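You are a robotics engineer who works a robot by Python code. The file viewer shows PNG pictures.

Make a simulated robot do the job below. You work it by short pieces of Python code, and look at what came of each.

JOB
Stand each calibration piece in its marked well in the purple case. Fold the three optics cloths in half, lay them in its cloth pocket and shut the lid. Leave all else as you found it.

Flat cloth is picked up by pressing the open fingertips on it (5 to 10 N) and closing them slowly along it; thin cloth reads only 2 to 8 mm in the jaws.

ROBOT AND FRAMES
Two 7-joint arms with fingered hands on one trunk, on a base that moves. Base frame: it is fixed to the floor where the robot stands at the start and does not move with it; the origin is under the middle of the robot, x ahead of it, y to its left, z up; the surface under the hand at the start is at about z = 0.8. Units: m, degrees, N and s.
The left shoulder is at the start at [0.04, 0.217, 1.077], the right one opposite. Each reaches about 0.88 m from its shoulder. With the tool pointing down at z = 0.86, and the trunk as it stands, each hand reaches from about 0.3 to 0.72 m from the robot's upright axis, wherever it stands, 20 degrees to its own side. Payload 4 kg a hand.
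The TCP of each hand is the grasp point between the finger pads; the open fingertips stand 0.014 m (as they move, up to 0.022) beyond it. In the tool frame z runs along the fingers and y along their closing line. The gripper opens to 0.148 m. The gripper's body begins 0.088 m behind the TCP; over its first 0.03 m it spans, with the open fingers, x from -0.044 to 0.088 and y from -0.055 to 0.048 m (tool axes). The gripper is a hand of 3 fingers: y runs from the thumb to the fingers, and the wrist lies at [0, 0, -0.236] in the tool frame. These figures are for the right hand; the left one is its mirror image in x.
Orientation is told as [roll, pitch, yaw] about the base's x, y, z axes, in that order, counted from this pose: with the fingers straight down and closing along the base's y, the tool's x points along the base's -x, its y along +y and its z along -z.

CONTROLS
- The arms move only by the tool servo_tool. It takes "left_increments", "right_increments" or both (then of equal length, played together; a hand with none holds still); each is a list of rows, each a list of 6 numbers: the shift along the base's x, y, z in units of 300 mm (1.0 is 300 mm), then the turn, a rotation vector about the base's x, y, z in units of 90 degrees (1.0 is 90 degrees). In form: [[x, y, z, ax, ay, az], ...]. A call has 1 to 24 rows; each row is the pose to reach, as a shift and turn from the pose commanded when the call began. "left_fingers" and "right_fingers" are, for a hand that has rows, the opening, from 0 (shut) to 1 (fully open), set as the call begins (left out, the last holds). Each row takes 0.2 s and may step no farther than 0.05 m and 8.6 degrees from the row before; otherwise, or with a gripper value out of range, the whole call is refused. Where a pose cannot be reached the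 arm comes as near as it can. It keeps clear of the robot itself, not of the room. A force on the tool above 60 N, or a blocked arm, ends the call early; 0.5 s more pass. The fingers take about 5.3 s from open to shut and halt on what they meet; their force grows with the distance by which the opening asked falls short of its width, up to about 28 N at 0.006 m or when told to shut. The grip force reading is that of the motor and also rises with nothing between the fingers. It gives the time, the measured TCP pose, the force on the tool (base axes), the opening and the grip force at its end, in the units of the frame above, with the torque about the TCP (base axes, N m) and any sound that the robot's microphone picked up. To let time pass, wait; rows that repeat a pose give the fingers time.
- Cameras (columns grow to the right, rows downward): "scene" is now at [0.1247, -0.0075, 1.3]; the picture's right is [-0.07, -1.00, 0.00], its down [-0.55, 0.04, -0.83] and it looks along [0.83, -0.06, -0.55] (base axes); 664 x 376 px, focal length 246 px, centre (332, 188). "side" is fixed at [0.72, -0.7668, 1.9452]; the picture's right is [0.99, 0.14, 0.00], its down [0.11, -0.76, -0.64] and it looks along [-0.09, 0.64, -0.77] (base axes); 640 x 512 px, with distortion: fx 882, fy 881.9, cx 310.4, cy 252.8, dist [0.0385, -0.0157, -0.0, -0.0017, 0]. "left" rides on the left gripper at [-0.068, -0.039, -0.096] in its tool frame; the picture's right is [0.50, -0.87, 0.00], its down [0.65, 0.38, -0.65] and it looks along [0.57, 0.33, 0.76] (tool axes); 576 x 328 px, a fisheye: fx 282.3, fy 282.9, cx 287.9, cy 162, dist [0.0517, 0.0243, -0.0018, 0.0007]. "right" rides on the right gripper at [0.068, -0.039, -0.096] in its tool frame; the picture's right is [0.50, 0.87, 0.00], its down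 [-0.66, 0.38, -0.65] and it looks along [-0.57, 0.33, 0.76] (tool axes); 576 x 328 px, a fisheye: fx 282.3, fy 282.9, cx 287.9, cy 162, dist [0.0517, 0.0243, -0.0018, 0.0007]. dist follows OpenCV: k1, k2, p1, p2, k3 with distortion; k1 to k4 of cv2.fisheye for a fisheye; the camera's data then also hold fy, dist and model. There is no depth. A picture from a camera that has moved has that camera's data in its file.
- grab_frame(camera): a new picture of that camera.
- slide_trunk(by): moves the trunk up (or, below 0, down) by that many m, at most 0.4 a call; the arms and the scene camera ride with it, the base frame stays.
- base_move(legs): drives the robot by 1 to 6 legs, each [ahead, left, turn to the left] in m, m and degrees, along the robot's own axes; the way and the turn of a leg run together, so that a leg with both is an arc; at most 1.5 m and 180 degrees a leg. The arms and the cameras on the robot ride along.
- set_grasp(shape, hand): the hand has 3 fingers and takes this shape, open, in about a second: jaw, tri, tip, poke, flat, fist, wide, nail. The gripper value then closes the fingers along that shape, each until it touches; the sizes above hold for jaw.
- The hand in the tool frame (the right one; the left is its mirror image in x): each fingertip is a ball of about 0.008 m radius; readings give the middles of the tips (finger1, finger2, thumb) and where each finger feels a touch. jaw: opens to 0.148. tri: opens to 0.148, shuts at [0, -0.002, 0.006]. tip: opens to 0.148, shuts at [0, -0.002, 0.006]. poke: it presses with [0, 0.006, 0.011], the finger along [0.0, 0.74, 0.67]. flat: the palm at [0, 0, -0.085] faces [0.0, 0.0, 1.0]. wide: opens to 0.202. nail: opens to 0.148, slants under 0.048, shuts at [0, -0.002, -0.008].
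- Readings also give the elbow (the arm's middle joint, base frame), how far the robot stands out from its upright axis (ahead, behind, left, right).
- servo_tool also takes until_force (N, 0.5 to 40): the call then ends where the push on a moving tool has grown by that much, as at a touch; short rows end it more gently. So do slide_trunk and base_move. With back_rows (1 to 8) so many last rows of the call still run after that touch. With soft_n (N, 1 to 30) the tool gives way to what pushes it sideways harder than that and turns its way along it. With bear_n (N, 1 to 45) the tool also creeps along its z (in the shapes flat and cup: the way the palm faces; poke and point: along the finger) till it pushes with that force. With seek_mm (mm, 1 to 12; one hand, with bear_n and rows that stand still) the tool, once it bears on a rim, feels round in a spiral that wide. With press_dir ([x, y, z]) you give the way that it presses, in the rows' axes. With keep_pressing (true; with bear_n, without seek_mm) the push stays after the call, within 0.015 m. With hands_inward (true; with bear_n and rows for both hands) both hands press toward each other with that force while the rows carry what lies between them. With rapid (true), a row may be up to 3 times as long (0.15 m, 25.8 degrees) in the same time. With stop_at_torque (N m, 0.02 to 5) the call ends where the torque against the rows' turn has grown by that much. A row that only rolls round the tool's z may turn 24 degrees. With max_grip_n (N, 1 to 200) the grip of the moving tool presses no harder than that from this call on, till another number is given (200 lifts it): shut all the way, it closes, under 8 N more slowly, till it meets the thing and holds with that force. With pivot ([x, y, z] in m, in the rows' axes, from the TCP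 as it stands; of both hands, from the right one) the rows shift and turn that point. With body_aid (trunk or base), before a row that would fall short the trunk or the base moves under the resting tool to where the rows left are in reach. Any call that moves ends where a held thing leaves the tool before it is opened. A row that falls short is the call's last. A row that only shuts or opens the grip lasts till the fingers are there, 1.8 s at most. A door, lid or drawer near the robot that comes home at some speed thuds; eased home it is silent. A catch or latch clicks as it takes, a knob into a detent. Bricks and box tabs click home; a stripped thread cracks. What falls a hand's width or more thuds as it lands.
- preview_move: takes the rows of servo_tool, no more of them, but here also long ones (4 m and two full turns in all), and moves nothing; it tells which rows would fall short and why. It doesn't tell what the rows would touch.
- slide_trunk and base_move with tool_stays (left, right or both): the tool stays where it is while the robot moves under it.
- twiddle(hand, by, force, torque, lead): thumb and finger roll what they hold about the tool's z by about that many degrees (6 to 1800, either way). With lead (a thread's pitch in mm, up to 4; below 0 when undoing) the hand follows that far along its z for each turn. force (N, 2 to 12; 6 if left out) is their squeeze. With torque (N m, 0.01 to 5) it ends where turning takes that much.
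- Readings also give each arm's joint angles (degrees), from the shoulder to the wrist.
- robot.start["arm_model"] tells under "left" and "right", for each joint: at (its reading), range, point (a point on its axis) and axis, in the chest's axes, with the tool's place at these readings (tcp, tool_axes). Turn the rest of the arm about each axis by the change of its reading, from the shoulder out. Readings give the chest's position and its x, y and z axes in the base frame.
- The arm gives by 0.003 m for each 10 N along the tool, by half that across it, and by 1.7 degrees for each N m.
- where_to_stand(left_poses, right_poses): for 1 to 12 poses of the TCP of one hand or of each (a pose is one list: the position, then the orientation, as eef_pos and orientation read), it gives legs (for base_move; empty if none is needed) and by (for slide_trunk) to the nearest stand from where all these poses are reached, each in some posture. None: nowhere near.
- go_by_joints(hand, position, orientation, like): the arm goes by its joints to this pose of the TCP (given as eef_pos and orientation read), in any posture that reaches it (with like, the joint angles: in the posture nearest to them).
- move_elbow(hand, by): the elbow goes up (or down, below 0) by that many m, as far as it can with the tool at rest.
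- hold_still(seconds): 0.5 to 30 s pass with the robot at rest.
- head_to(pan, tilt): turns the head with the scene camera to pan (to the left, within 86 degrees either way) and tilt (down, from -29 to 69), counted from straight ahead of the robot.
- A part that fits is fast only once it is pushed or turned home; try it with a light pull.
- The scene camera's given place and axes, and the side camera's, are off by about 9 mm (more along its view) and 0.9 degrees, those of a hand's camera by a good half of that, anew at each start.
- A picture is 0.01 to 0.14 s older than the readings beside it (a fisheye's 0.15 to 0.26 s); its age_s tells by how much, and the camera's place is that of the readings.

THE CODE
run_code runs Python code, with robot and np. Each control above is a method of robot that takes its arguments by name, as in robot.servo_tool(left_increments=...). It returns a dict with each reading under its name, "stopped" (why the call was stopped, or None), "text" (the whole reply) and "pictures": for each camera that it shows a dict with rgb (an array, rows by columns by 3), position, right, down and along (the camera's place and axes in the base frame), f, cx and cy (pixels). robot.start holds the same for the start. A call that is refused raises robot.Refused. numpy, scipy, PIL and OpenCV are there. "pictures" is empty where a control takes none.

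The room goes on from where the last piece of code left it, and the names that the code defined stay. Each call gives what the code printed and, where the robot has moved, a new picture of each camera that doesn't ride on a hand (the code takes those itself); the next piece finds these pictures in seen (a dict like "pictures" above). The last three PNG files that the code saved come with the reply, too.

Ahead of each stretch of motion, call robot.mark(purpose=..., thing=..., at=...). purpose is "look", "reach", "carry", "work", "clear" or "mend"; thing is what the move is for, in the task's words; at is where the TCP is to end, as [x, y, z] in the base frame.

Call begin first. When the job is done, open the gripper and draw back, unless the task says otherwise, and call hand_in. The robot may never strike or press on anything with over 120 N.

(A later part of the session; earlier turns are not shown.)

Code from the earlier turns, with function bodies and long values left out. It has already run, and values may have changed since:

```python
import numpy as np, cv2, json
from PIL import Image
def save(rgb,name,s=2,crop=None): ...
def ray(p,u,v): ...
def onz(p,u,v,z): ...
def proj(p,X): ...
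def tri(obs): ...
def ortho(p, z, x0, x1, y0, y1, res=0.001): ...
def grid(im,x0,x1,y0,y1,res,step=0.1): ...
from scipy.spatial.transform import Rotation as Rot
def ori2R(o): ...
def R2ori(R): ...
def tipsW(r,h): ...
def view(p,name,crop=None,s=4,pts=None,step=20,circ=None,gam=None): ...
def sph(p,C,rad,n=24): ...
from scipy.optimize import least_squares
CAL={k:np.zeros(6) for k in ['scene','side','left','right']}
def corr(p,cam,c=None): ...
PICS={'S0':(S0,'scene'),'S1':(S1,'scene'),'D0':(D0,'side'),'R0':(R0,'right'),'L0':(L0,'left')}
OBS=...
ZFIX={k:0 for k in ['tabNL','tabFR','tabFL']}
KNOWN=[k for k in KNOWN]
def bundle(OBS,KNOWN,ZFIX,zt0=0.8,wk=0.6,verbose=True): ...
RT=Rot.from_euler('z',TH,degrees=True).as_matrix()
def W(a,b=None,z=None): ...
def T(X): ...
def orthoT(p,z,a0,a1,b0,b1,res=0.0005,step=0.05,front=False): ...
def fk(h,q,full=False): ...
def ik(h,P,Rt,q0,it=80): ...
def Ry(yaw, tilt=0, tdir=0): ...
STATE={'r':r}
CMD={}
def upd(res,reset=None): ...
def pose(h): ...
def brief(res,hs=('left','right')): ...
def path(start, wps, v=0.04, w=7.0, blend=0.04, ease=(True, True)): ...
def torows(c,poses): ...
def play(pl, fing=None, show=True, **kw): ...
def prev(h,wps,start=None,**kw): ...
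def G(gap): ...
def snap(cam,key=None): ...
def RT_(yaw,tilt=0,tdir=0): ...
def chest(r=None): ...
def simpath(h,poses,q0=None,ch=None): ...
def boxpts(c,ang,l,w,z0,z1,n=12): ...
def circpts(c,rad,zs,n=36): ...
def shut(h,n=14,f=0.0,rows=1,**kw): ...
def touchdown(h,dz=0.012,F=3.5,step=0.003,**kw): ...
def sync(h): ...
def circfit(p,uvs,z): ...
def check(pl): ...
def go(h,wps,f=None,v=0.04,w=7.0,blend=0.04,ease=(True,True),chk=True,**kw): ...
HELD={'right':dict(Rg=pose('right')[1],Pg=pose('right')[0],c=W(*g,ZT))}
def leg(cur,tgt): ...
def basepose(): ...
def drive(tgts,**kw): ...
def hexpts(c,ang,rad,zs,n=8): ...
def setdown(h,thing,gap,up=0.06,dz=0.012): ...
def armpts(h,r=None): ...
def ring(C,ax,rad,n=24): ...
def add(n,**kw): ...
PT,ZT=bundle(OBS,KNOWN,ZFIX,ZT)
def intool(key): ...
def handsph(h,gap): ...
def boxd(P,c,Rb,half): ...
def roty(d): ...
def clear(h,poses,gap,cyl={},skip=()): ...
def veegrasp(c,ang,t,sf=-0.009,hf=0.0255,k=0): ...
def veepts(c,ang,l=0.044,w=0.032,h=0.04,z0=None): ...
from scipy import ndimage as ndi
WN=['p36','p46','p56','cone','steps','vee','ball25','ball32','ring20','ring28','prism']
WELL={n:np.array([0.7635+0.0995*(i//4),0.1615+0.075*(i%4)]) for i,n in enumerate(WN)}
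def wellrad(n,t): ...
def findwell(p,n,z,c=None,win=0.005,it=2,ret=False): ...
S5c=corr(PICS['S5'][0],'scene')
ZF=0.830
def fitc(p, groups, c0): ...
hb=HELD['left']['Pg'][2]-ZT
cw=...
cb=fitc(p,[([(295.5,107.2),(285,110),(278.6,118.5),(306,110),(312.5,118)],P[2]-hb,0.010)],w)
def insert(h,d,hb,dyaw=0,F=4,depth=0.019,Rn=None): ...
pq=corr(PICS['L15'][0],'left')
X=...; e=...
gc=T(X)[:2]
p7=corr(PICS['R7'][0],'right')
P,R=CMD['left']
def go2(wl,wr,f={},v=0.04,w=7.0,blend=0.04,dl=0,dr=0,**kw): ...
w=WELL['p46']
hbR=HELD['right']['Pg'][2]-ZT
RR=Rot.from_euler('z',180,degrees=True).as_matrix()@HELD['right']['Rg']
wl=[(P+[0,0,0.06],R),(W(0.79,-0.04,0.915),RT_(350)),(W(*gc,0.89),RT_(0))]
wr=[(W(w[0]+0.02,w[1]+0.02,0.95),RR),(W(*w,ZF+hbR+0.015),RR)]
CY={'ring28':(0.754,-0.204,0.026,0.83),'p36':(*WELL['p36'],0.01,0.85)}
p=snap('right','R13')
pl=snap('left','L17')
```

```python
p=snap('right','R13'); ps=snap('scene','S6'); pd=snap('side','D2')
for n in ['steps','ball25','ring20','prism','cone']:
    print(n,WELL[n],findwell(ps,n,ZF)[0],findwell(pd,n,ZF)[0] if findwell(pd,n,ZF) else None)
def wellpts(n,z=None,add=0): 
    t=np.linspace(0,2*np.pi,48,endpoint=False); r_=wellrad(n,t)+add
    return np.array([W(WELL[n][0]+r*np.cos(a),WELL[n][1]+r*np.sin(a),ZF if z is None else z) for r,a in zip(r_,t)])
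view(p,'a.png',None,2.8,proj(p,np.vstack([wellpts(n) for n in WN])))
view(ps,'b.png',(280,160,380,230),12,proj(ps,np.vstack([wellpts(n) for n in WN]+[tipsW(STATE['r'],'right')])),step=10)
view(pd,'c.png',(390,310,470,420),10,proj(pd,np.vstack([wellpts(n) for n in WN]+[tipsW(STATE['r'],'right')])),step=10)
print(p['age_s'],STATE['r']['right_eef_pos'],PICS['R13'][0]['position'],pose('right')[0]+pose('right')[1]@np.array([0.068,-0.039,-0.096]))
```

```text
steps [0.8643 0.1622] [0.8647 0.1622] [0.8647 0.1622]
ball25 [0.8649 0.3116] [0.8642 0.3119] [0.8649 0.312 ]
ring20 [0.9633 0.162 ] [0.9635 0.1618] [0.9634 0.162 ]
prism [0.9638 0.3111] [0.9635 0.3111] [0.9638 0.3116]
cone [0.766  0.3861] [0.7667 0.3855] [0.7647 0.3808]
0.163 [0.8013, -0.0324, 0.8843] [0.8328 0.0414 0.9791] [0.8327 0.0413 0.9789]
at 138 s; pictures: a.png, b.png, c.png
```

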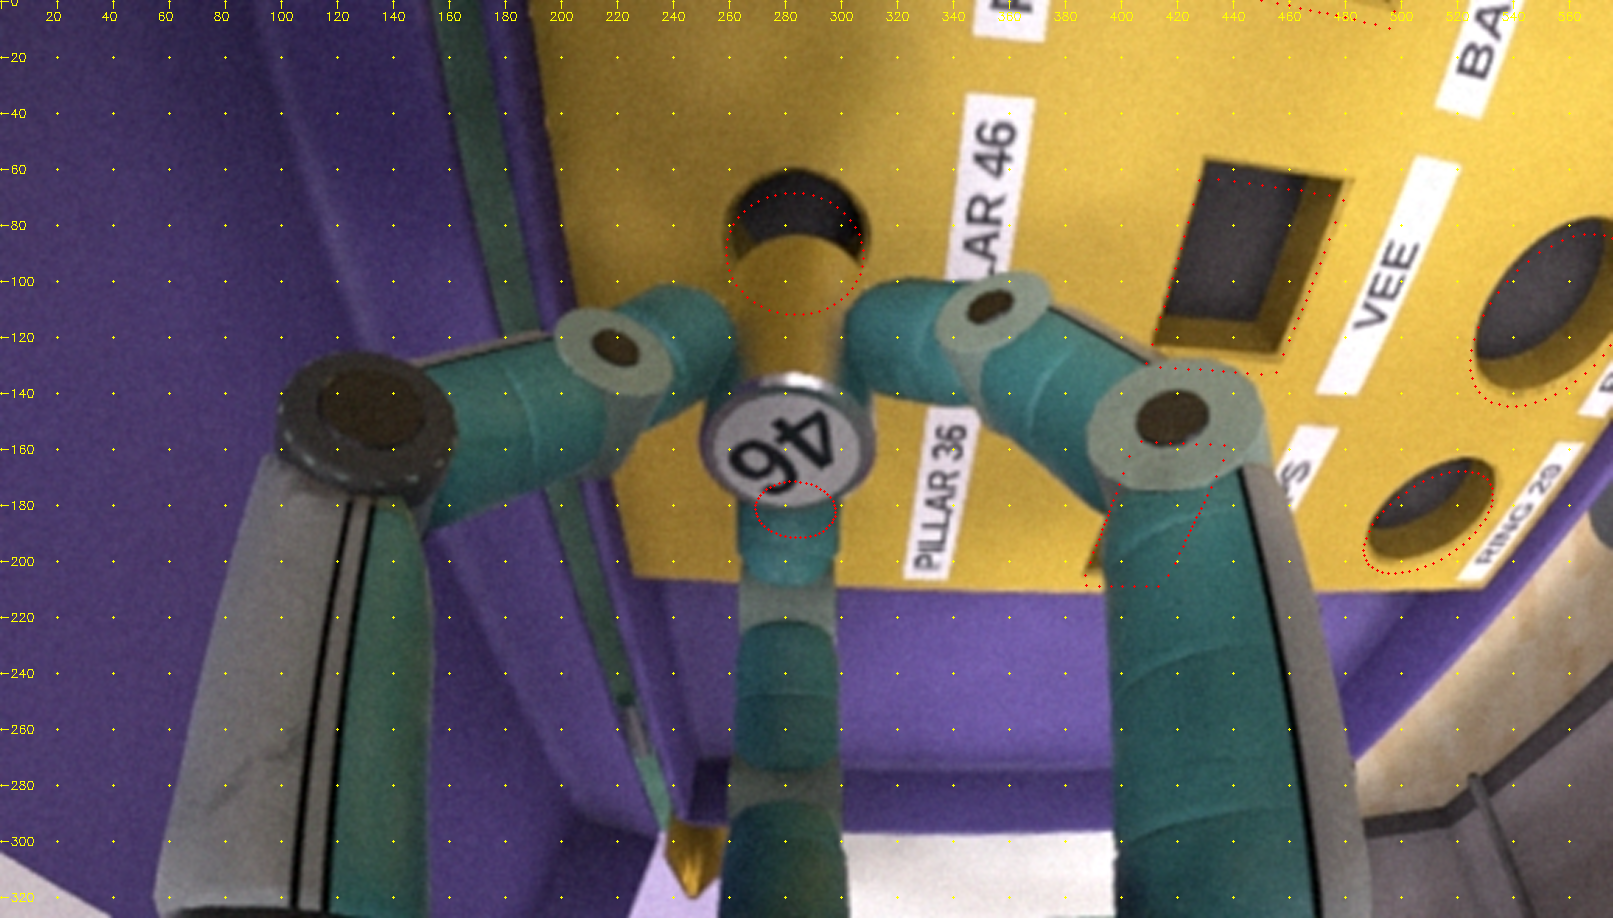

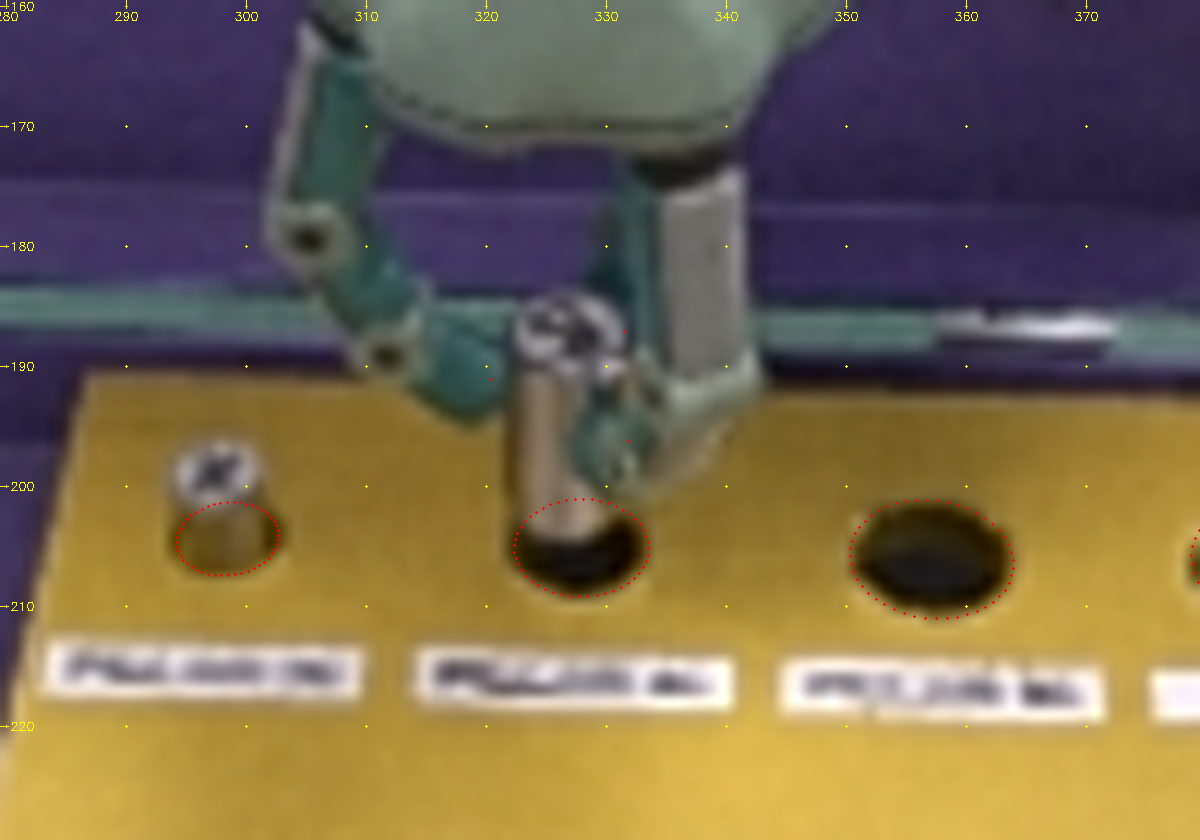

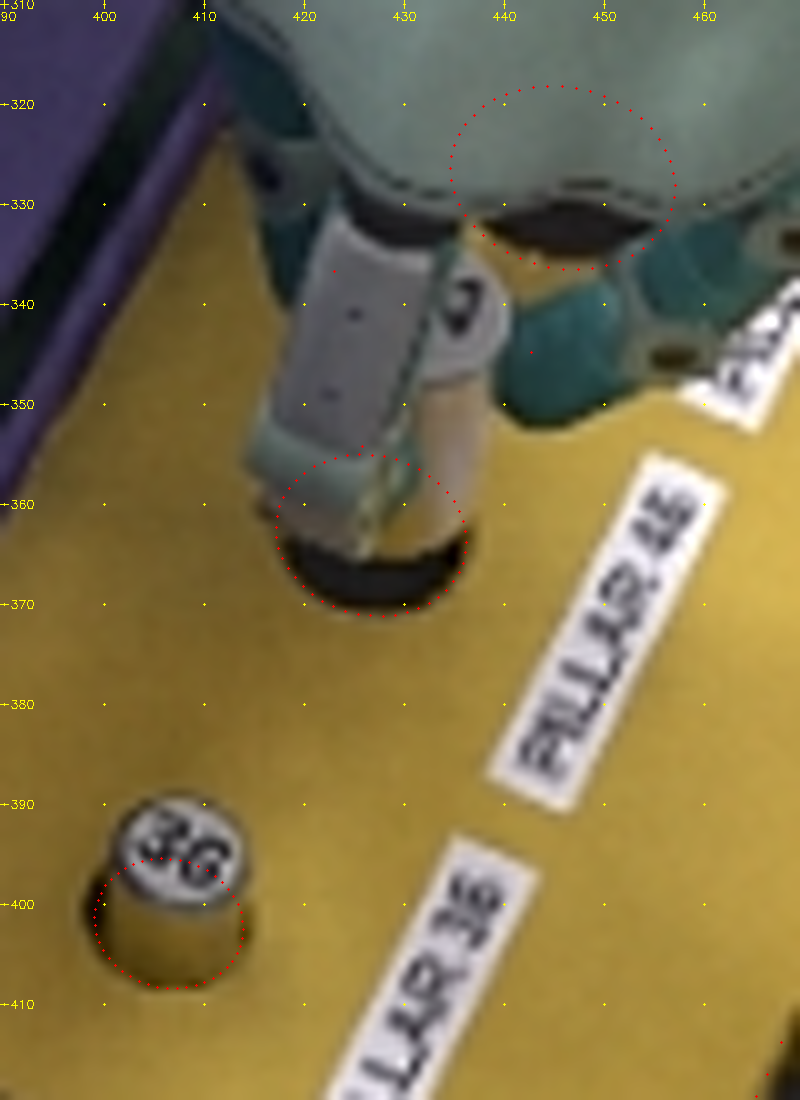

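```python
P=T(pose('right')[0]); w=WELL['p46']
def pr46(p):
    cw=fitc(p,[([(284,60.3),(271,65),(263,73),(297,64.5),(305,73),(308,83)],ZF-0.0015,0.014),([(257.7,83),(310.5,84)],ZF,0.0155)],w); print('well',cw)
    cb=fitc(p,[([(284,83),(271,86.5),(263,93),(297,86),(305,92.5)],P[2]-hbR,0.013)],w); print('foot',cb)
    ct=fitc(p,[([(281,132.5),(249.3,157),(312.5,158),(281,181),(258,141.5),(304,141.5)],P[2]-hbR+0.045,0.013)],w); print('top',ct,'tcp',P)
    return cw[0],cb[0]
pr46(p)
LROW=[(0.7950,0.8085),(0.8942,0.9077),(0.9935,1.007)]; LCOL=[(0.1297,0.1947),(0.2045,0.2695),(0.279,0.344),(0.3537,0.4187)]
EDG={}
def labeledges(key,off=(0,0),win=0.004):
    p=corr(*PICS[key]); im=p['rgb'].astype(np.float32); H,Wd=im.shape[:2]; out=[]
    for i,n in enumerate(WN):
        a0,a1=LROW[i//4]; b0,b1=LCOL[i%4]
        for eid in range(4):
            ss=np.linspace(0.06,0.94,10) if eid<2 else np.linspace(0.3,0.7,3)
            ds=np.arange(-win,win+1e-9,0.0002); got=[]
            for s in ss:
                if eid==0: Q=np.c_[a0-ds,np.full(len(ds),b0+s*(b1-b0))]
                if eid==1: Q=np.c_[a1+ds,np.full(len(ds),b0+s*(b1-b0))]
                if eid==2: Q=np.c_[np.full(len(ds),a0+s*(a1-a0)),b0-ds]
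                if eid==3: Q=np.c_[np.full(len(ds),a0+s*(a1-a0)),b1+ds]
                uv=proj(p,np.c_[Q,np.full(len(ds),ZF)]@RT.T)+np.array(off)
                if uv.min()<1 or uv[:,0].max()>Wd-2 or uv[:,1].max()>H-2: continue
                if np.linalg.norm(uv[-1]-uv[0])<3.5: continue
                V=np.stack([ndi.map_coordinates(im[...,k],[uv[:,1],uv[:,0]],order=1) for k in range(3)],1)
                ch=(V[:,0]-V[:,2])/(V[:,0]+5); o=ch[-3:].mean()
                if not(o>0.35 and V[-3:,0].mean()>70 and V[-3:,0].mean()>V[-3:,1].mean()): continue
                j=len(ds)-1
                while j>=0 and ch[j]>o*0.5: j-=1
                if j<4 or j>len(ds)-5: continue
                if not(ch[:j].min()<0.14 and V[max(j-10,0):j,1].max()>0.92*V[-3:,1].mean() and V[j,0]>=V[j,1]*0.97): continue
                f=(o*0.5-ch[j])/(ch[j+1]-ch[j]); got.append(uv[j]*(1-f)+uv[j+1]*f)
            for g_ in got: out.append((i,eid,g_[0],g_[1],np.sqrt((3 if eid<2 else 1.2)/len(ss))))
    EDG[key]=np.array(out); return len(out)
for k,off in [('R13',(1,-6)),('L15',(-1,0)),('L16',(-1,0)),('S5',(0,0)),('D0',(0,0)),('R12',(0,-2)),('L14',(0,0))]: print(k,labeledges(k,off))
def rays(p,uv):
    f=p['f']; fy=p.get('fy',f); m=p.get('model'); xd=(uv[:,0]-p['cx'])/f; yd=(uv[:,1]-p['cy'])/fy
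    if m is None: d=np.c_[xd,yd,np.ones(len(uv))]
    elif m=='radial':
        q=cv2.undistortPoints(uv[:,None,:].astype(float).copy(),np.array([[f,0,p['cx']],[0,fy,p['cy']],[0,0,1.]]),np.array(p['dist']))[:,0]; d=np.c_[q,np.ones(len(uv))]
    else:
        td=np.hypot(xd,yd); k=p['dist']; t=td.copy()
        for i in range(6): t-=(t*(1+k[0]*t**2+k[1]*t**4+k[2]*t**6+k[3]*t**8)-td)/(1+3*k[0]*t**2+5*k[1]*t**4+7*k[2]*t**6+9*k[3]*t**8)
        d=np.c_[xd/td*np.sin(t),yd/td*np.sin(t),np.cos(t)]
    return d/np.linalg.norm(d,axis=1)[:,None]
o=[view(PICS[k][0],None,None,2.5,EDG[k][:,2:4],step=0) for k in('R13','L15')]; Image.fromarray(np.vstack(o)).save('a.png')
```

```text
well (array([0.7659, 0.2411]), array([ 0.51, -0.31, -0.31,  0.12, -0.25, -0.29, -0.39, -0.39]))
foot (array([0.7671, 0.2367]), array([-0.11, -0.17,  0.27,  0.03,  0.15]))
top (array([0.7681, 0.2375]), array([ 0.31,  0.16, -0.17, -0.08, -0.5 , -0.04])) tcp [0.7662 0.2369 0.8843]
R13 90
L15 111
L16 101
S5 70
D0 286
R12 46
L14 53
at 138 s; pictures: a.png
```

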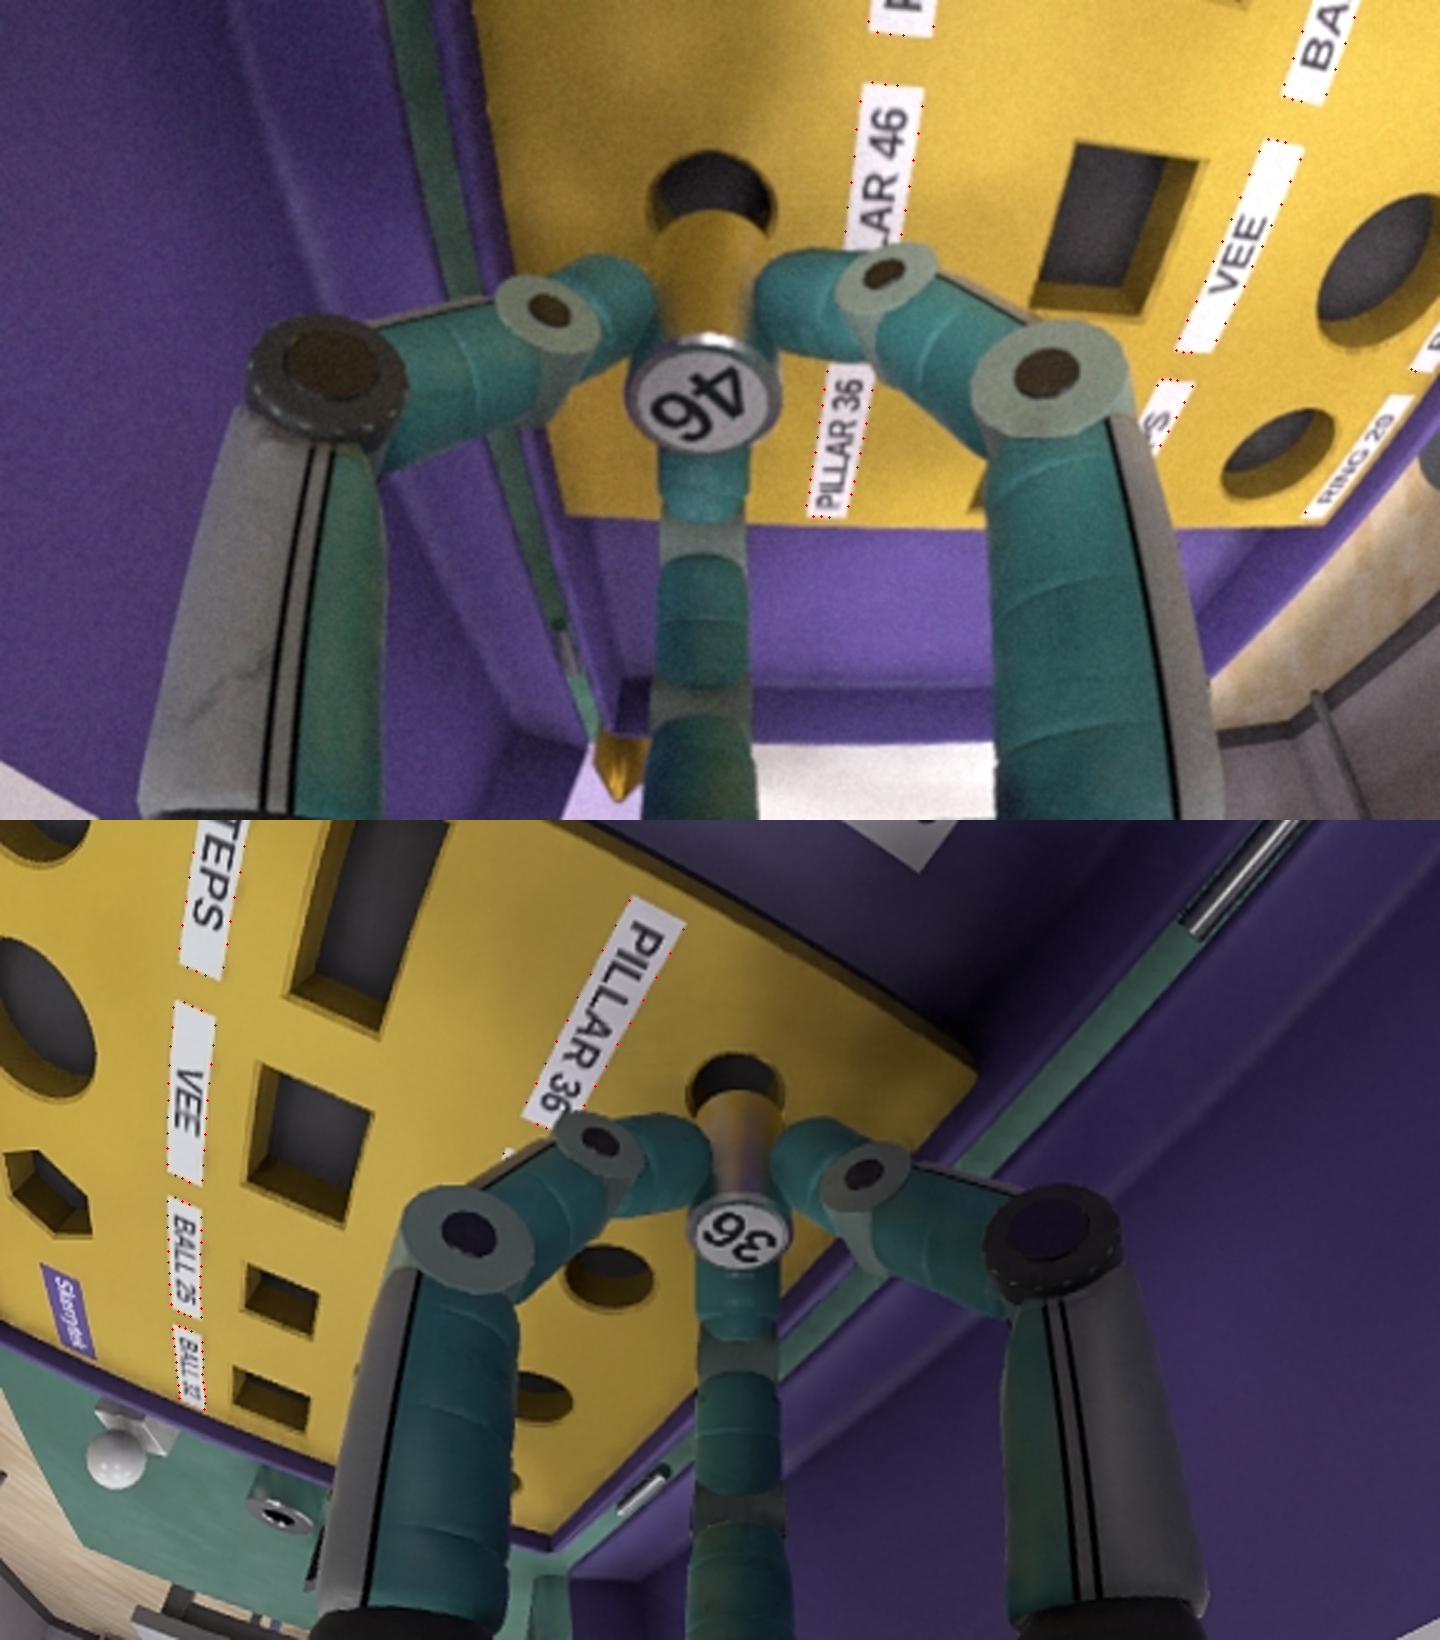

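```python
def edgeres(pos,Rm,D,E,lab):
    # lab: [a0 of row0, row pitch, height, b0 of col0, col pitch, width, yaw, z]
    d=(D@Rm.T)@RT; o=T(pos); t=(lab[7]-o[2])/d[:,2]; X=o[:2]+d[:,:2]*t[:,None]
    c=np.array([0.9,0.27]); cs,sn=np.cos(lab[6]),np.sin(lab[6]); X=(X-c)@np.array([[cs,-sn],[sn,cs]])+c
    i=E[:,0].astype(int); eid=E[:,1].astype(int); a0=lab[0]+lab[1]*(i//4); b0=lab[3]+lab[4]*(i%4)
    r=np.select([eid==0,eid==1,eid==2,eid==3],[X[:,0]-a0,X[:,0]-a0-lab[2],X[:,1]-b0,X[:,1]-b0-lab[5]])
    nd=np.where(eid<2,d[:,0],d[:,1]); sc=np.abs(d[:,2])/np.sqrt(d[:,2]**2+nd**2)
    return r*sc/t,r
def camR(p): return np.stack([p['right'],p['down'],p['along']],1)
LAB=np.array([0.795,0.0993,0.0135,0.1297,0.0747,0.065,0,0.830])
def pnp(key,lab=None):
    lab=LAB if lab is None else lab
    p0,cam=PICS[key]; E=EDG[key]; D=rays(p0,E[:,2:4])
    def f(c):
        q=corr(p0,cam,c); return edgeres(q['position'],camR(q),D,E,lab)[0]*p0['f']
    s=least_squares(f,CAL[cam],loss='cauchy',f_scale=0.5,x_scale=0.01); return s.x,np.median(np.abs(s.fun))
def fl(x):
    out=[]
    for k in('D0','S5'):
        q=corr(*PICS[k]); out.append(edgeres(q['position'],camR(q),rays(q,EDG[k][:,2:4]),EDG[k],x)[0]*q['f'])
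    return np.concatenate(out)
s=least_squares(fl,LAB,loss='cauchy',f_scale=0.5,x_scale=0.01); LAB=s.x; print('labels',LAB,np.median(np.abs(s.fun)))
for k in('R13','R12','L15','L16','L14'):
    c,e=pnp(k); cam=PICS[k][1]; q=corr(PICS[k][0],cam,c); q0=corr(*PICS[k])
    print(k,c[:3]*1000,np.degrees(c[3:]),'res %.2f'%e,'cam shift in table axes mm',T(q['position']-q0['position'])*1000)
print({k:(v[:3]*1000,np.degrees(v[3:])) for k,v in CAL.items()})
```

```text
labels [ 0.7967  0.0991  0.0136  0.1297  0.0746  0.0645 -0.0019  0.8323] 0.07786087415982151
R13 [2.1108 4.7814 4.7843] [-0.4819  0.6664 -0.2106] res 0.15 cam shift in table axes mm [-0.8919 -3.4257  2.0834]
R12 [-13.9459 -40.2013 -38.1332] [ 0.3812 -0.1262 -0.5848] res 0.07 cam shift in table axes mm [ 3.5251 60.9859  4.7315]
L15 [ -2.9168  -0.9222 -12.747 ] [0.1597 0.2335 0.0089] res 0.12 cam shift in table axes mm [ 0.9711 -2.5975  4.8192]
L16 [ -1.7676  -1.1245 -11.5794] [ 0.4467 -0.1641 -0.318 ] res 0.11 cam shift in table axes mm [-0.3264 -2.6462  3.8012]
L14 [ -1.3155  -6.7382 -10.2171] [-0.5668 -0.1909  0.0737] res 0.16 cam shift in table axes mm [ 0.9658 -5.7672 -0.8828]
{'scene': (array([-2.0384,  1.9964,  2.3359]), array([-0.2654, -0.2395, -1.2102])), 'side': (array([ 9.3927, -0.7518, -4.43  ]), array([-0.2457,  0.0212, -0.1636])), 'left': (array([-3.3722, -2.0143, -7.3143]), array([ 0.1444,  0.0471, -0.1288])), 'right': (array([3.0935, 0.8664, 4.0236]), array([-0.1102,  0.4806, -0.2621]))}
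at 138 s; pictures: none, as the robot has not moved
```

```python
from scipy.sparse import lil_matrix
for n in WN: OBS.pop('W_'+n,None)
def ellc(key,uvs,z):
    q=corr(*PICS[key]); c,rad=circfit(q,uvs,z); return tuple(proj(q,W(*c,z))[0])
add('ring28',R5=ellc('R5',[(227,92),(272,51),(319,92),(274,133)],ZT+0.031),R6=ellc('R6',[(215.3,151),(277,101),(341.3,152),(279,199.5)],ZT+0.031))
add('p46h',R10=ellc('R10',[(249,158),(279,133),(311,158),(279.5,182)],ZT+0.045)); 
add('p36h',L13=ellc('L13',[(274.3,163),(296,146.3),(317.8,163),(296,179.3)],ZT+0.035))
add('prismh',L2=(294.6,171.3)); add('p36',L12=ellc('L12',[(278.5,114),(295,99.5),(312,114),(295.5,128.3)],ZT+0.035),L9=(77.3,217.5))
add('footL',L12=(131,52.5),L8=(59.7,199.3),L9=(19,241.3))
add('coneT',L17=(294.8,114.3),S5=(192.3,180.8),L14=(490,57)); OBS['coneT'].pop('S1'); OBS['coneT'].pop('R0')
add('v_fl',L17=(326,41),L14=(481.7,27)); add('w_nl',L17=(196.8,17.3),L14=(435.5,35.3),S5=(199,214.3)); add('v_nl',L17=(416,227.3),L14=(542,98.3))
add('w_fl',S5=(142.3,318)); add('w_fr',S5=(5,316.5)); add('v_fr',S5=(93,197.7)); add('tabNL',S5=(506,133.5))
add('p56',R12=(95.3,80.5),S5=(447.3,175)); add('ring20',R12=(202,55.8),S5=(451.5,236.3))
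add('ball32',R12=(262.3,61.5),S5=(452.3,268.8),S2=(341.4,135),D0=(595.4,283),L11=(363.3,273.3))
add('ball25s',R12=(98.3,20.3),S5=(485,195.3),L11=(226.3,68),L7=(297,149.8))
XFIX={'ring28':W(0.4242,-0.2836,0)[:2],'p46h':(HELD['right']['Pg']+HELD['right']['Rg']@[0.0003,-0.0002,-0.006])[:2],'p36h':(HELD['left']['Pg']+HELD['left']['Rg']@[-0.0006,-0.0004,0])[:2],
      'prismh':(np.array(PICS['L2'][0]['state']['left_eef_pos'])+ori2R(PICS['L2'][0]['state']['left_orientation'])@[-0.0006,0.0007,0])[:2]}
ZFIX.update(p46h=0.045,p36h=0.035,prismh=0.04,p56=0.056)
DP={}
def bundle2(sp=0.0005,sr=np.radians(0.12)):
    global LAB,ZT,PT
    names=list(OBS); cams=list(CAL); keys=sorted({k for n in names for k in OBS[n]}|set(EDG)|{k for k,_,_ in KNOWN})
    X0=[]
    for n in names:
        ob=[(corr(*PICS[k]),*uv) for k,uv in OBS[n].items()]
        X0.append(onz(*ob[0],ZT+ZFIX[n]) if n in ZFIX else tri(ob)[0])
    iL=25; iP=33; iX=iP+6*len(keys)
    x0=np.concatenate([np.concatenate([CAL[c] for c in cams]),[ZT],LAB,np.zeros(6*len(keys)),np.ravel(X0)])
    per={}
    for k in keys:
        p0,cam=PICS[k]; ids=[i for i,n in enumerate(names) if k in OBS[n]]
        per[k]=(ids,rays(p0,np.array([OBS[names[i]][k] for i in ids],float)) if ids else None,
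                [(X,rays(p0,np.array([uv],float))[0]) for kk,X,uv in KNOWN if kk==k],rays(p0,EDG[k][:,2:4]) if k in EDG else None)
    def res(x,pat=False,det=False):
        X=x[iX:].reshape(-1,3); r=[]; dep=[]; dd={}
        for j,k in enumerate(keys):
            p0,cam=PICS[k]; ci=cams.index(cam); dp=x[iP+6*j:iP+6*j+6]; q=corr(p0,cam,x[6*ci:6*ci+6]+dp); Rm=camR(q); o=q['position']; f=p0['f']
            base=list(range(6*ci,6*ci+6))+list(range(iP+6*j,iP+6*j+6)); ids,D,kn,DE=per[k]
            if ids:
                v=(X[ids]-o)@Rm; v/=np.linalg.norm(v,axis=1)[:,None]; e=(v-D)*f; r.append(e.ravel()/0.5)
                if pat: dep+=[base+[iX+3*i,iX+3*i+1,iX+3*i+2] for i in ids for _ in range(3)]
                if det: dd.update({(names[i],k):np.linalg.norm(ee) for i,ee in zip(ids,e)})
            for Xk,d in kn:
                v=(Xk-o)@Rm; n_=np.linalg.norm(v); r.append((v/n_-d)*f/np.hypot(0.7,0.0015*f/n_))
                if pat: dep+=[base]*3
            if DE is not None:
                e=edgeres(o,Rm,DE,EDG[k],x[iL:iP])[0]*f; r.append(e*EDG[k][:,4]/0.25)
                if pat: dep+=[base+list(range(iL,iP))]*len(e)
                if det: dd[('edges',k)]=np.median(np.abs(e))*5
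            s_=1 if cam in('left','right') else (0.5 if cam=='scene' else 0.01)
            r.append(np.r_[dp[:3]/(sp*s_),dp[3:]/(sr*s_)])
            if pat: dep+=[[iP+6*j+m] for m in range(6)]
        for i,n in enumerate(names):
            if n in ZFIX:
                r.append([(X[i,2]-x[24]-ZFIX[n])/0.0008])
                if pat: dep.append([24,iX+3*i+2])
            if n in XFIX:
                r.append((X[i,:2]-XFIX[n])/0.0005)
                if pat: dep+=[[iX+3*i],[iX+3*i+1]]
        for ci,c in enumerate(cams):
            s=1 if c in('scene','side') else 0.6
            r.append(np.r_[x[6*ci:6*ci+3]/(0.006*s),x[6*ci+3:6*ci+6]/(0.01*s)])
            if pat: dep+=[[6*ci+m] for m in range(6)]
        return dep if pat else dd if det else np.concatenate(r)
    dep=res(x0,True); S=lil_matrix((len(dep),len(x0)),dtype=int)
    for i,d in enumerate(dep): S[i,d]=1
    from scipy.optimize._numdiff import approx_derivative,group_columns
    S=S.tocsr(); gr=group_columns(S); x=x0.copy()
    for it in range(12):
        r=res(x); J=approx_derivative(res,x,method='2-point',abs_step=1e-6,sparsity=(S,gr)).toarray(); w_=1/np.sqrt(1+(r/2)**2)**0.5
        dx=np.linalg.lstsq(J*w_[:,None],-r*w_,rcond=None)[0]; x+=dx
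        if np.abs(dx).max()<2e-5: break
    for i,c in enumerate(cams): CAL[c]=x[6*i:6*i+6]; print(c,CAL[c][:3]*1000,np.degrees(CAL[c][3:]))
    ZT=x[24]; LAB=x[iL:iP]; PT=dict(zip(names,x[iX:].reshape(-1,3)))
    for j,k in enumerate(keys): DP[k]=x[iP+6*j:iP+6*j+6]
    print('it',it,'ZT',ZT,'LAB',LAB,'cost',(res(x)**2).sum()/2,len(r))
    print({k:round(v,1) for k,v in res(x,det=True).items() if v>1.3})
    print({k:(np.round(T(camR(PICS[k][0])@v[:3])*1000,1),np.round(np.degrees(v[3:]),2)) for k,v in DP.items() if np.linalg.norm(v[:3])>0.0009 or np.linalg.norm(v[3:])>0.004})
import time; t0=time.time(); bundle2(); print(time.time()-t0)
ZF=LAB[7]
p=corr(PICS['R13'][0],'right'); hbR=HELD['right']['Pg'][2]-ZT; pr46(p)
for k in('D0','S5'): print(k,[findwell(corr(*PICS[k]),n,ZF)[0] for n in('p36','p46','prism')])
```

```text
scene [-1.4299  2.8659  2.0519] [-0.1913 -0.2227 -1.1494]
side [ 7.8305 -0.4767 -3.329 ] [-0.2396  0.0974 -0.1633]
left [-3.5675 -2.0438 -8.9803] [ 0.1569  0.0367 -0.0313]
right [2.7526 0.7069 4.6006] [-0.188   0.4586 -0.2487]
it 5 ZT 0.7975276756924087 LAB [ 0.7964  0.0994  0.0134  0.1314  0.0749  0.0644 -0.0027  0.829 ] cost 121.98160930667291 1640
{}
{'R13': (array([-0.5, -0.8, -0. ]), array([-0.28,  0.04,  0.02]))}
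0.5101451873779297
well (array([0.7655, 0.2404]), array([ 0.5 , -0.31, -0.29,  0.11, -0.24, -0.25, -0.32, -0.34]))
foot (array([0.7667, 0.2364]), array([-0.1 , -0.17,  0.25,  0.03,  0.13]))
top (array([0.7677, 0.2374]), array([ 0.29,  0.1 , -0.24, -0.16, -0.54, -0.07])) tcp [0.7662 0.2369 0.8843]
D0 [array([0.7652, 0.1629]), array([0.7653, 0.2379]), array([0.9638, 0.3122])]
S5 [array([0.7653, 0.1627]), array([0.7652, 0.2377]), array([0.9634, 0.3119])]
at 138 s; pictures: none, as the robot has not moved
```

```python
for n in WN: WELL[n]=(findwell(corr(*PICS['D0']),n,ZF)[0]+findwell(corr(*PICS['S5']),n,ZF)[0])/2
P,R=pose('right')
go('right',[(np.r_[(P+W(-0.0012,0.0032,0))[:2],ZF+hbR+0.004],R)],v=0.006)
p=snap('right','R14'); view(p,'b.png',(215,40,350,190),8,proj(p,circpts(w,0.014,[ZF])),step=10,gam=0.7)
ps=snap('scene'); view(ps,'a.png',(300,170,360,220),16,step=10)
```

```text
t 139.3 stopped: None base [1.3266, -0.1998, 160.7] chest z 1.0782
  right T [0.7648 0.2399 0.8724] ori [-1.9, -2.2, -139.5] F [0.0, -0.8, -1.2] M [0.14, 0.01, 0.01] gap 0.0205 grip 11.7
    q [101.5, 7.7, -103.1, 76.9, -107.3, 95.1, 68.9] elbow T [0.9167 0.488  1.145 ] tips [[0.0167, 0.0101, 0.0059], [-0.0152, 0.0094, 0.0056], [-0.0003, -0.0173, 0.0062]]
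  > right_touch: [[0.0115, 0.0069, 0.0059], [-0.0101, 0.0069, 0.0068], [0.0017, -0.0124, 0.0052]]
  > right joints allow a turn about the tool's z of: [110.0, -240.0]
at 139 s; pictures: scene, side, b.png, a.png
```

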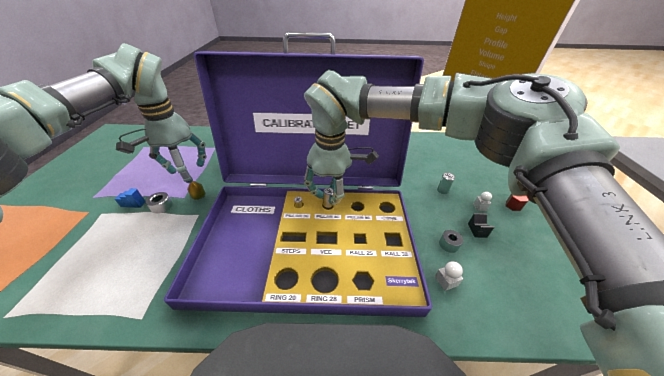

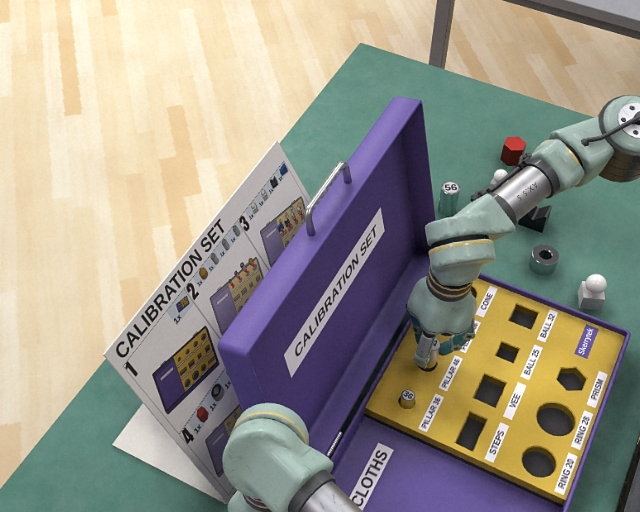

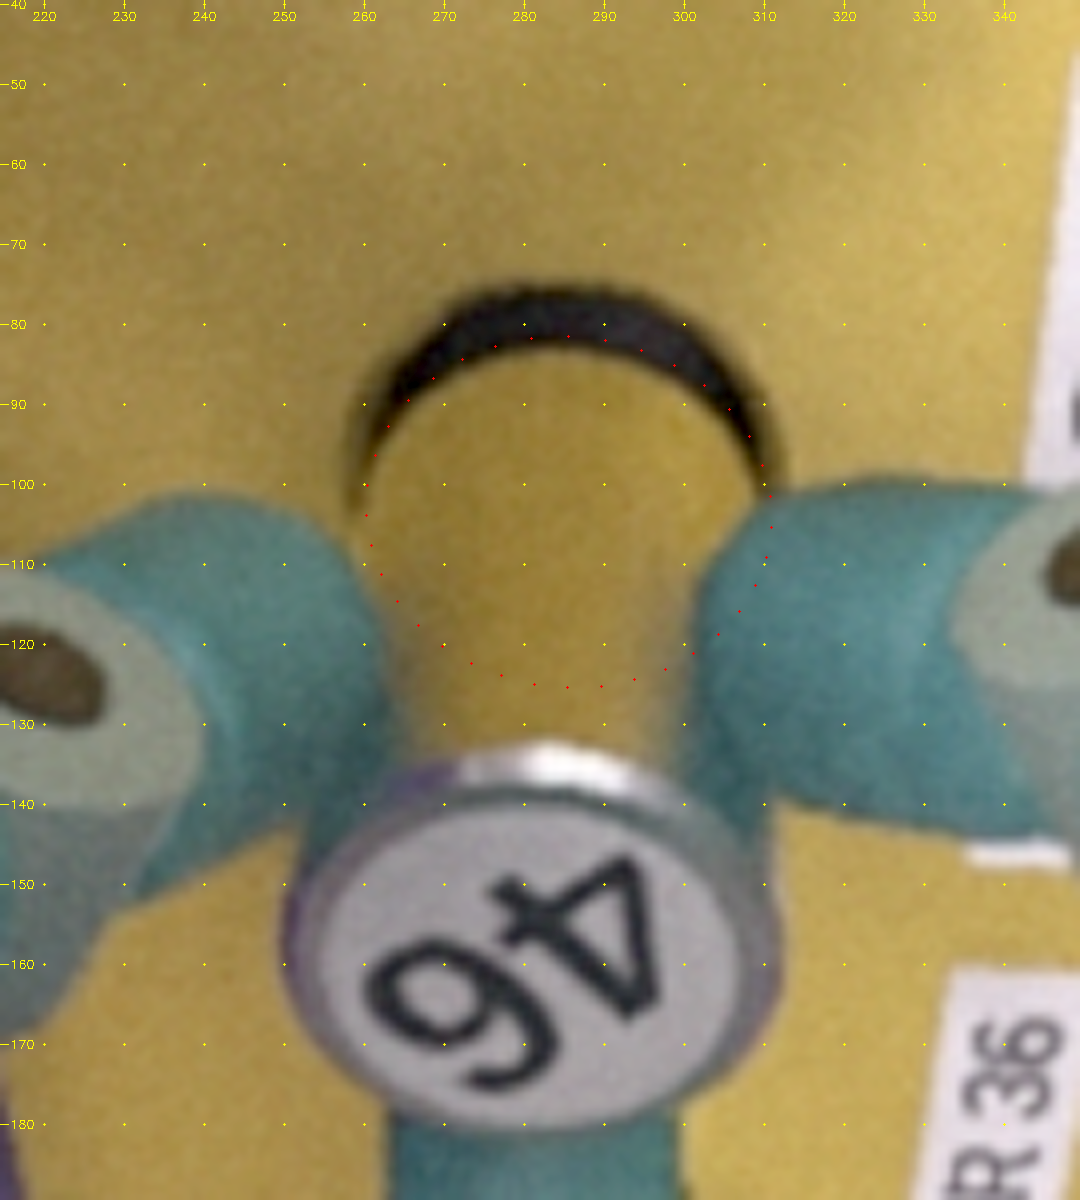

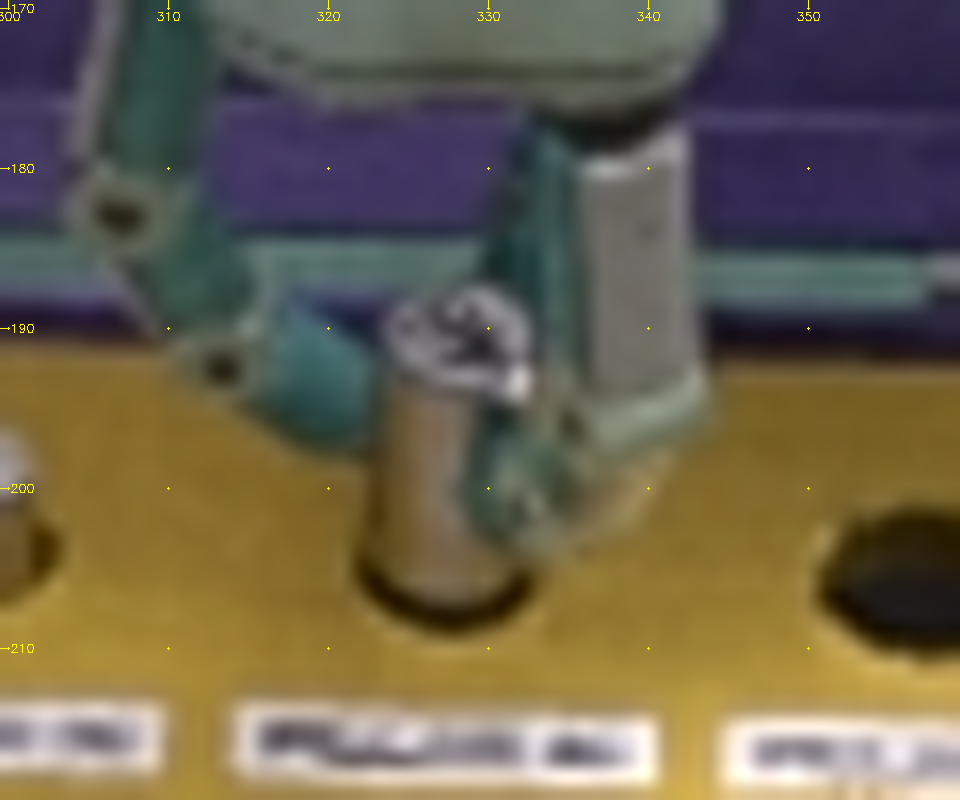

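```python
insert('right',(0,0.0004),hbR,depth=0.019)
p=snap('right','R15'); view(p,'b.png',(215,40,350,190),6,step=10,gam=0.7)
```

```text
t 141.7 stopped: None base [1.3266, -0.1998, 160.7] chest z 1.0782
  right T [0.7651 0.24   0.8512] ori [-1.9, -2.2, -139.5] F [-0.6, -0.8, 1.2] M [0.09, -0.01, 0.02] gap 0.0205 grip 12.2
    q [99.4, 7.7, -103.7, 77.2, -108.4, 93.3, 70.3] elbow T [0.9145 0.4883 1.132 ] tips [[0.0167, 0.0101, 0.0059], [-0.0152, 0.0094, 0.0056], [-0.0003, -0.0173, 0.0062]]
  > right_touch: [[0.0114, 0.0066, 0.0056], [-0.0115, 0.0072, 0.0057], [0.0008, -0.0118, 0.0052]]
  > right joints allow a turn about the tool's z of: [130.0, -240.0]
foot below foam top: 0.0173
at 142 s; pictures: scene, side, b.png
```

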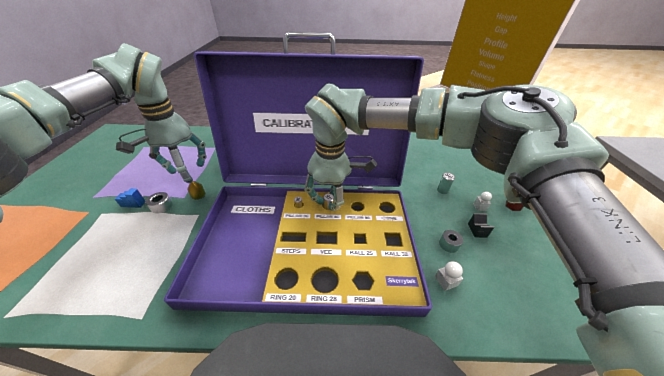

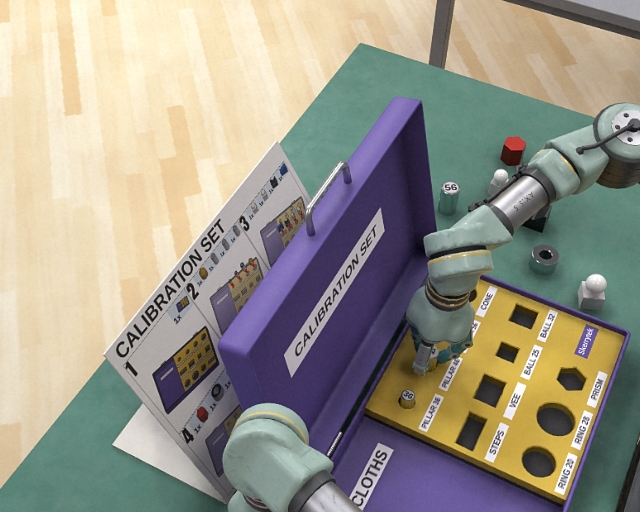

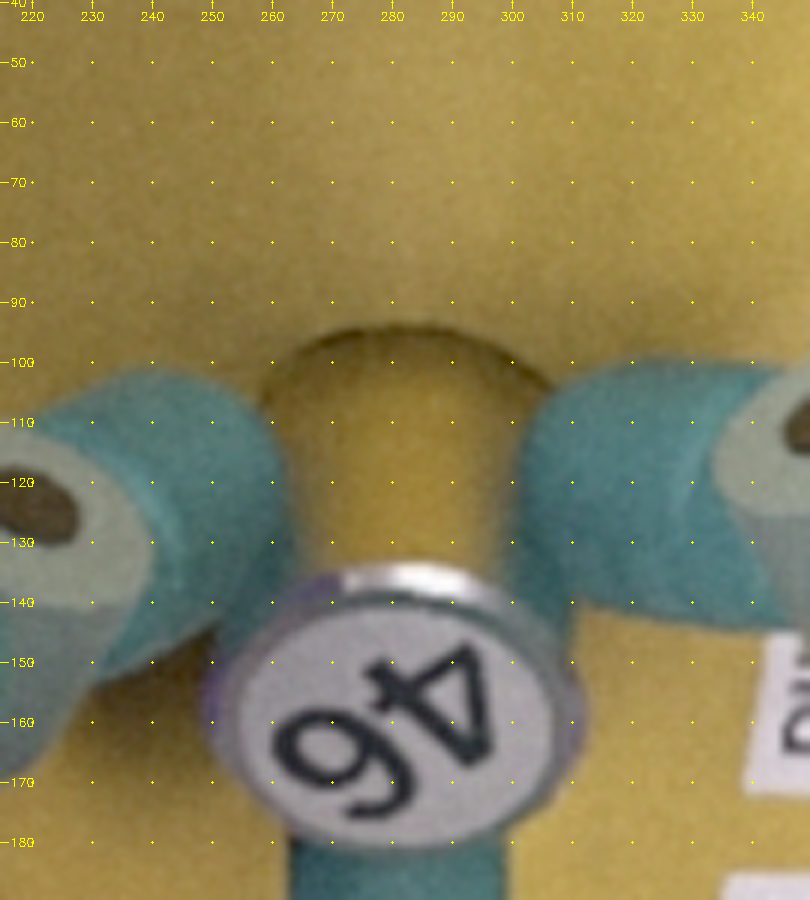

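```python
def release(h,thing,gap,up=0.001):
    sync(h); P,R=CMD[h]; robot.mark(purpose='clear',thing=thing,at=list(P+[0,0,0.05]))
    play({h:[(P+[0,0,up],R)]},{h:G(gap)},show=False); return P,R
P,R=release('right','pillar 46 calibration piece',0.04)
gc=T(PT['coneT'])[:2]; g56=T(PT['p56'])[:2]; print(gc,g56)
CY={'ring28':(0.754,-0.204,0.026,0.83),'p36':(*WELL['p36'],0.01,0.85),'p46':(*WELL['p46'],0.013,0.86),'ball25':(0.729,0.655,0.018,0.852),'prism':(0.721,0.745,0.021,0.838),'vee':(0.808,0.612,0.027,0.838)}
wr=[(P+W(0.003,0,0.06),R),(W(0.79,0.48,0.92),RT_(240)),(W(0.69,0.565,0.915),RT_(240)),(W(*g56,0.90),RT_(240))]
wl=[(W(*gc,0.828),RT_(0))]
print(clear('right',path(pose('right'),wr,blend=0.03)[1:],0.052,CY),clear('left',[wl[0]],0.058,CY))
robot.mark(purpose='reach',thing='pillar 56 and cone calibration pieces',at=list(W(*g56,0.844)))
sync('left'); sync('right')
pl_={'left':path(CMD['left'],wl,v=0.012),'right':path(CMD['right'],wr,blend=0.03)}; check(pl_)
play(pl_,{'right':G(0.052)})
p=snap('right','R16'); view(p,'a.png',None,2.8,proj(p,circpts(g56,0.016,[ZT,ZT+0.056])),gam=0.7)
pl=snap('left','L18'); view(pl,'b.png',(180,40,420,240),5,proj(pl,circpts(gc,0.019,[ZT,ZT+0.029])),gam=0.7)
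```

```text
[ 0.7083 -0.126 ] [0.6659 0.5709]
{'lid': (0.0244, 34), 'card': (0.1464, 30), 'case': (0.0519, 0), 'table': (0.0874, 0), 'ring28': (0.3707, 21), 'p36': (0.0511, 13), 'p46': (0.0297, 13), 'ball25': (0.0621, 1), 'prism': (0.1376, 4), 'vee': (0.0816, 0)} {'lid': (0.0387, 8), 'card': (0.0583, 4), 'case': (0.0451, 17), 'table': (0.016, 0), 'ring28': (0.0177, 30), 'p36': (0.237, 21), 'p46': (0.3083, 21), 'ball25': (0.7211, 21), 'prism': (0.8088, 21), 'vee': (0.6707, 21)}
t 146.3 stopped: None base [1.3266, -0.1998, 160.7] chest z 1.0782
  left T [ 0.7083 -0.1251  0.8279] ori [-0.1, 0.0, -19.7] F [-0.6, -0.2, -0.3] M [0.05, -0.11, 0.04] gap 0.057 grip 0.0
    q [91.2, 41.7, -95.0, 60.8, -120.3, 104.5, 75.6] elbow T [ 0.9865 -0.1853  1.082 ] tips [[-0.0322, 0.0185, 0.0063], [0.0322, 0.0192, 0.0061], [0.0001, -0.0365, 0.0058]]
  right T [0.6656 0.5717 0.9011] ori [-0.1, -0.2, -139.3] F [0.2, -0.9, 0.5] M [0.16, 0.04, 0.01] gap 0.0509 grip 0.0
    q [104.0, 28.3, -114.1, 46.4, -101.7, 103.7, 12.3] elbow T [0.9481 0.6179 1.148 ] tips [[0.0292, 0.0172, 0.0062], [-0.0288, 0.0171, 0.0065], [0.0006, -0.0343, 0.006]]
  > left joints allow a turn about the tool's z of: [250.0, -110.0]
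  > right joints allow a turn about the tool's z of: [160.0, -180.0]
at 146 s; pictures: scene, side, a.png, b.png
```

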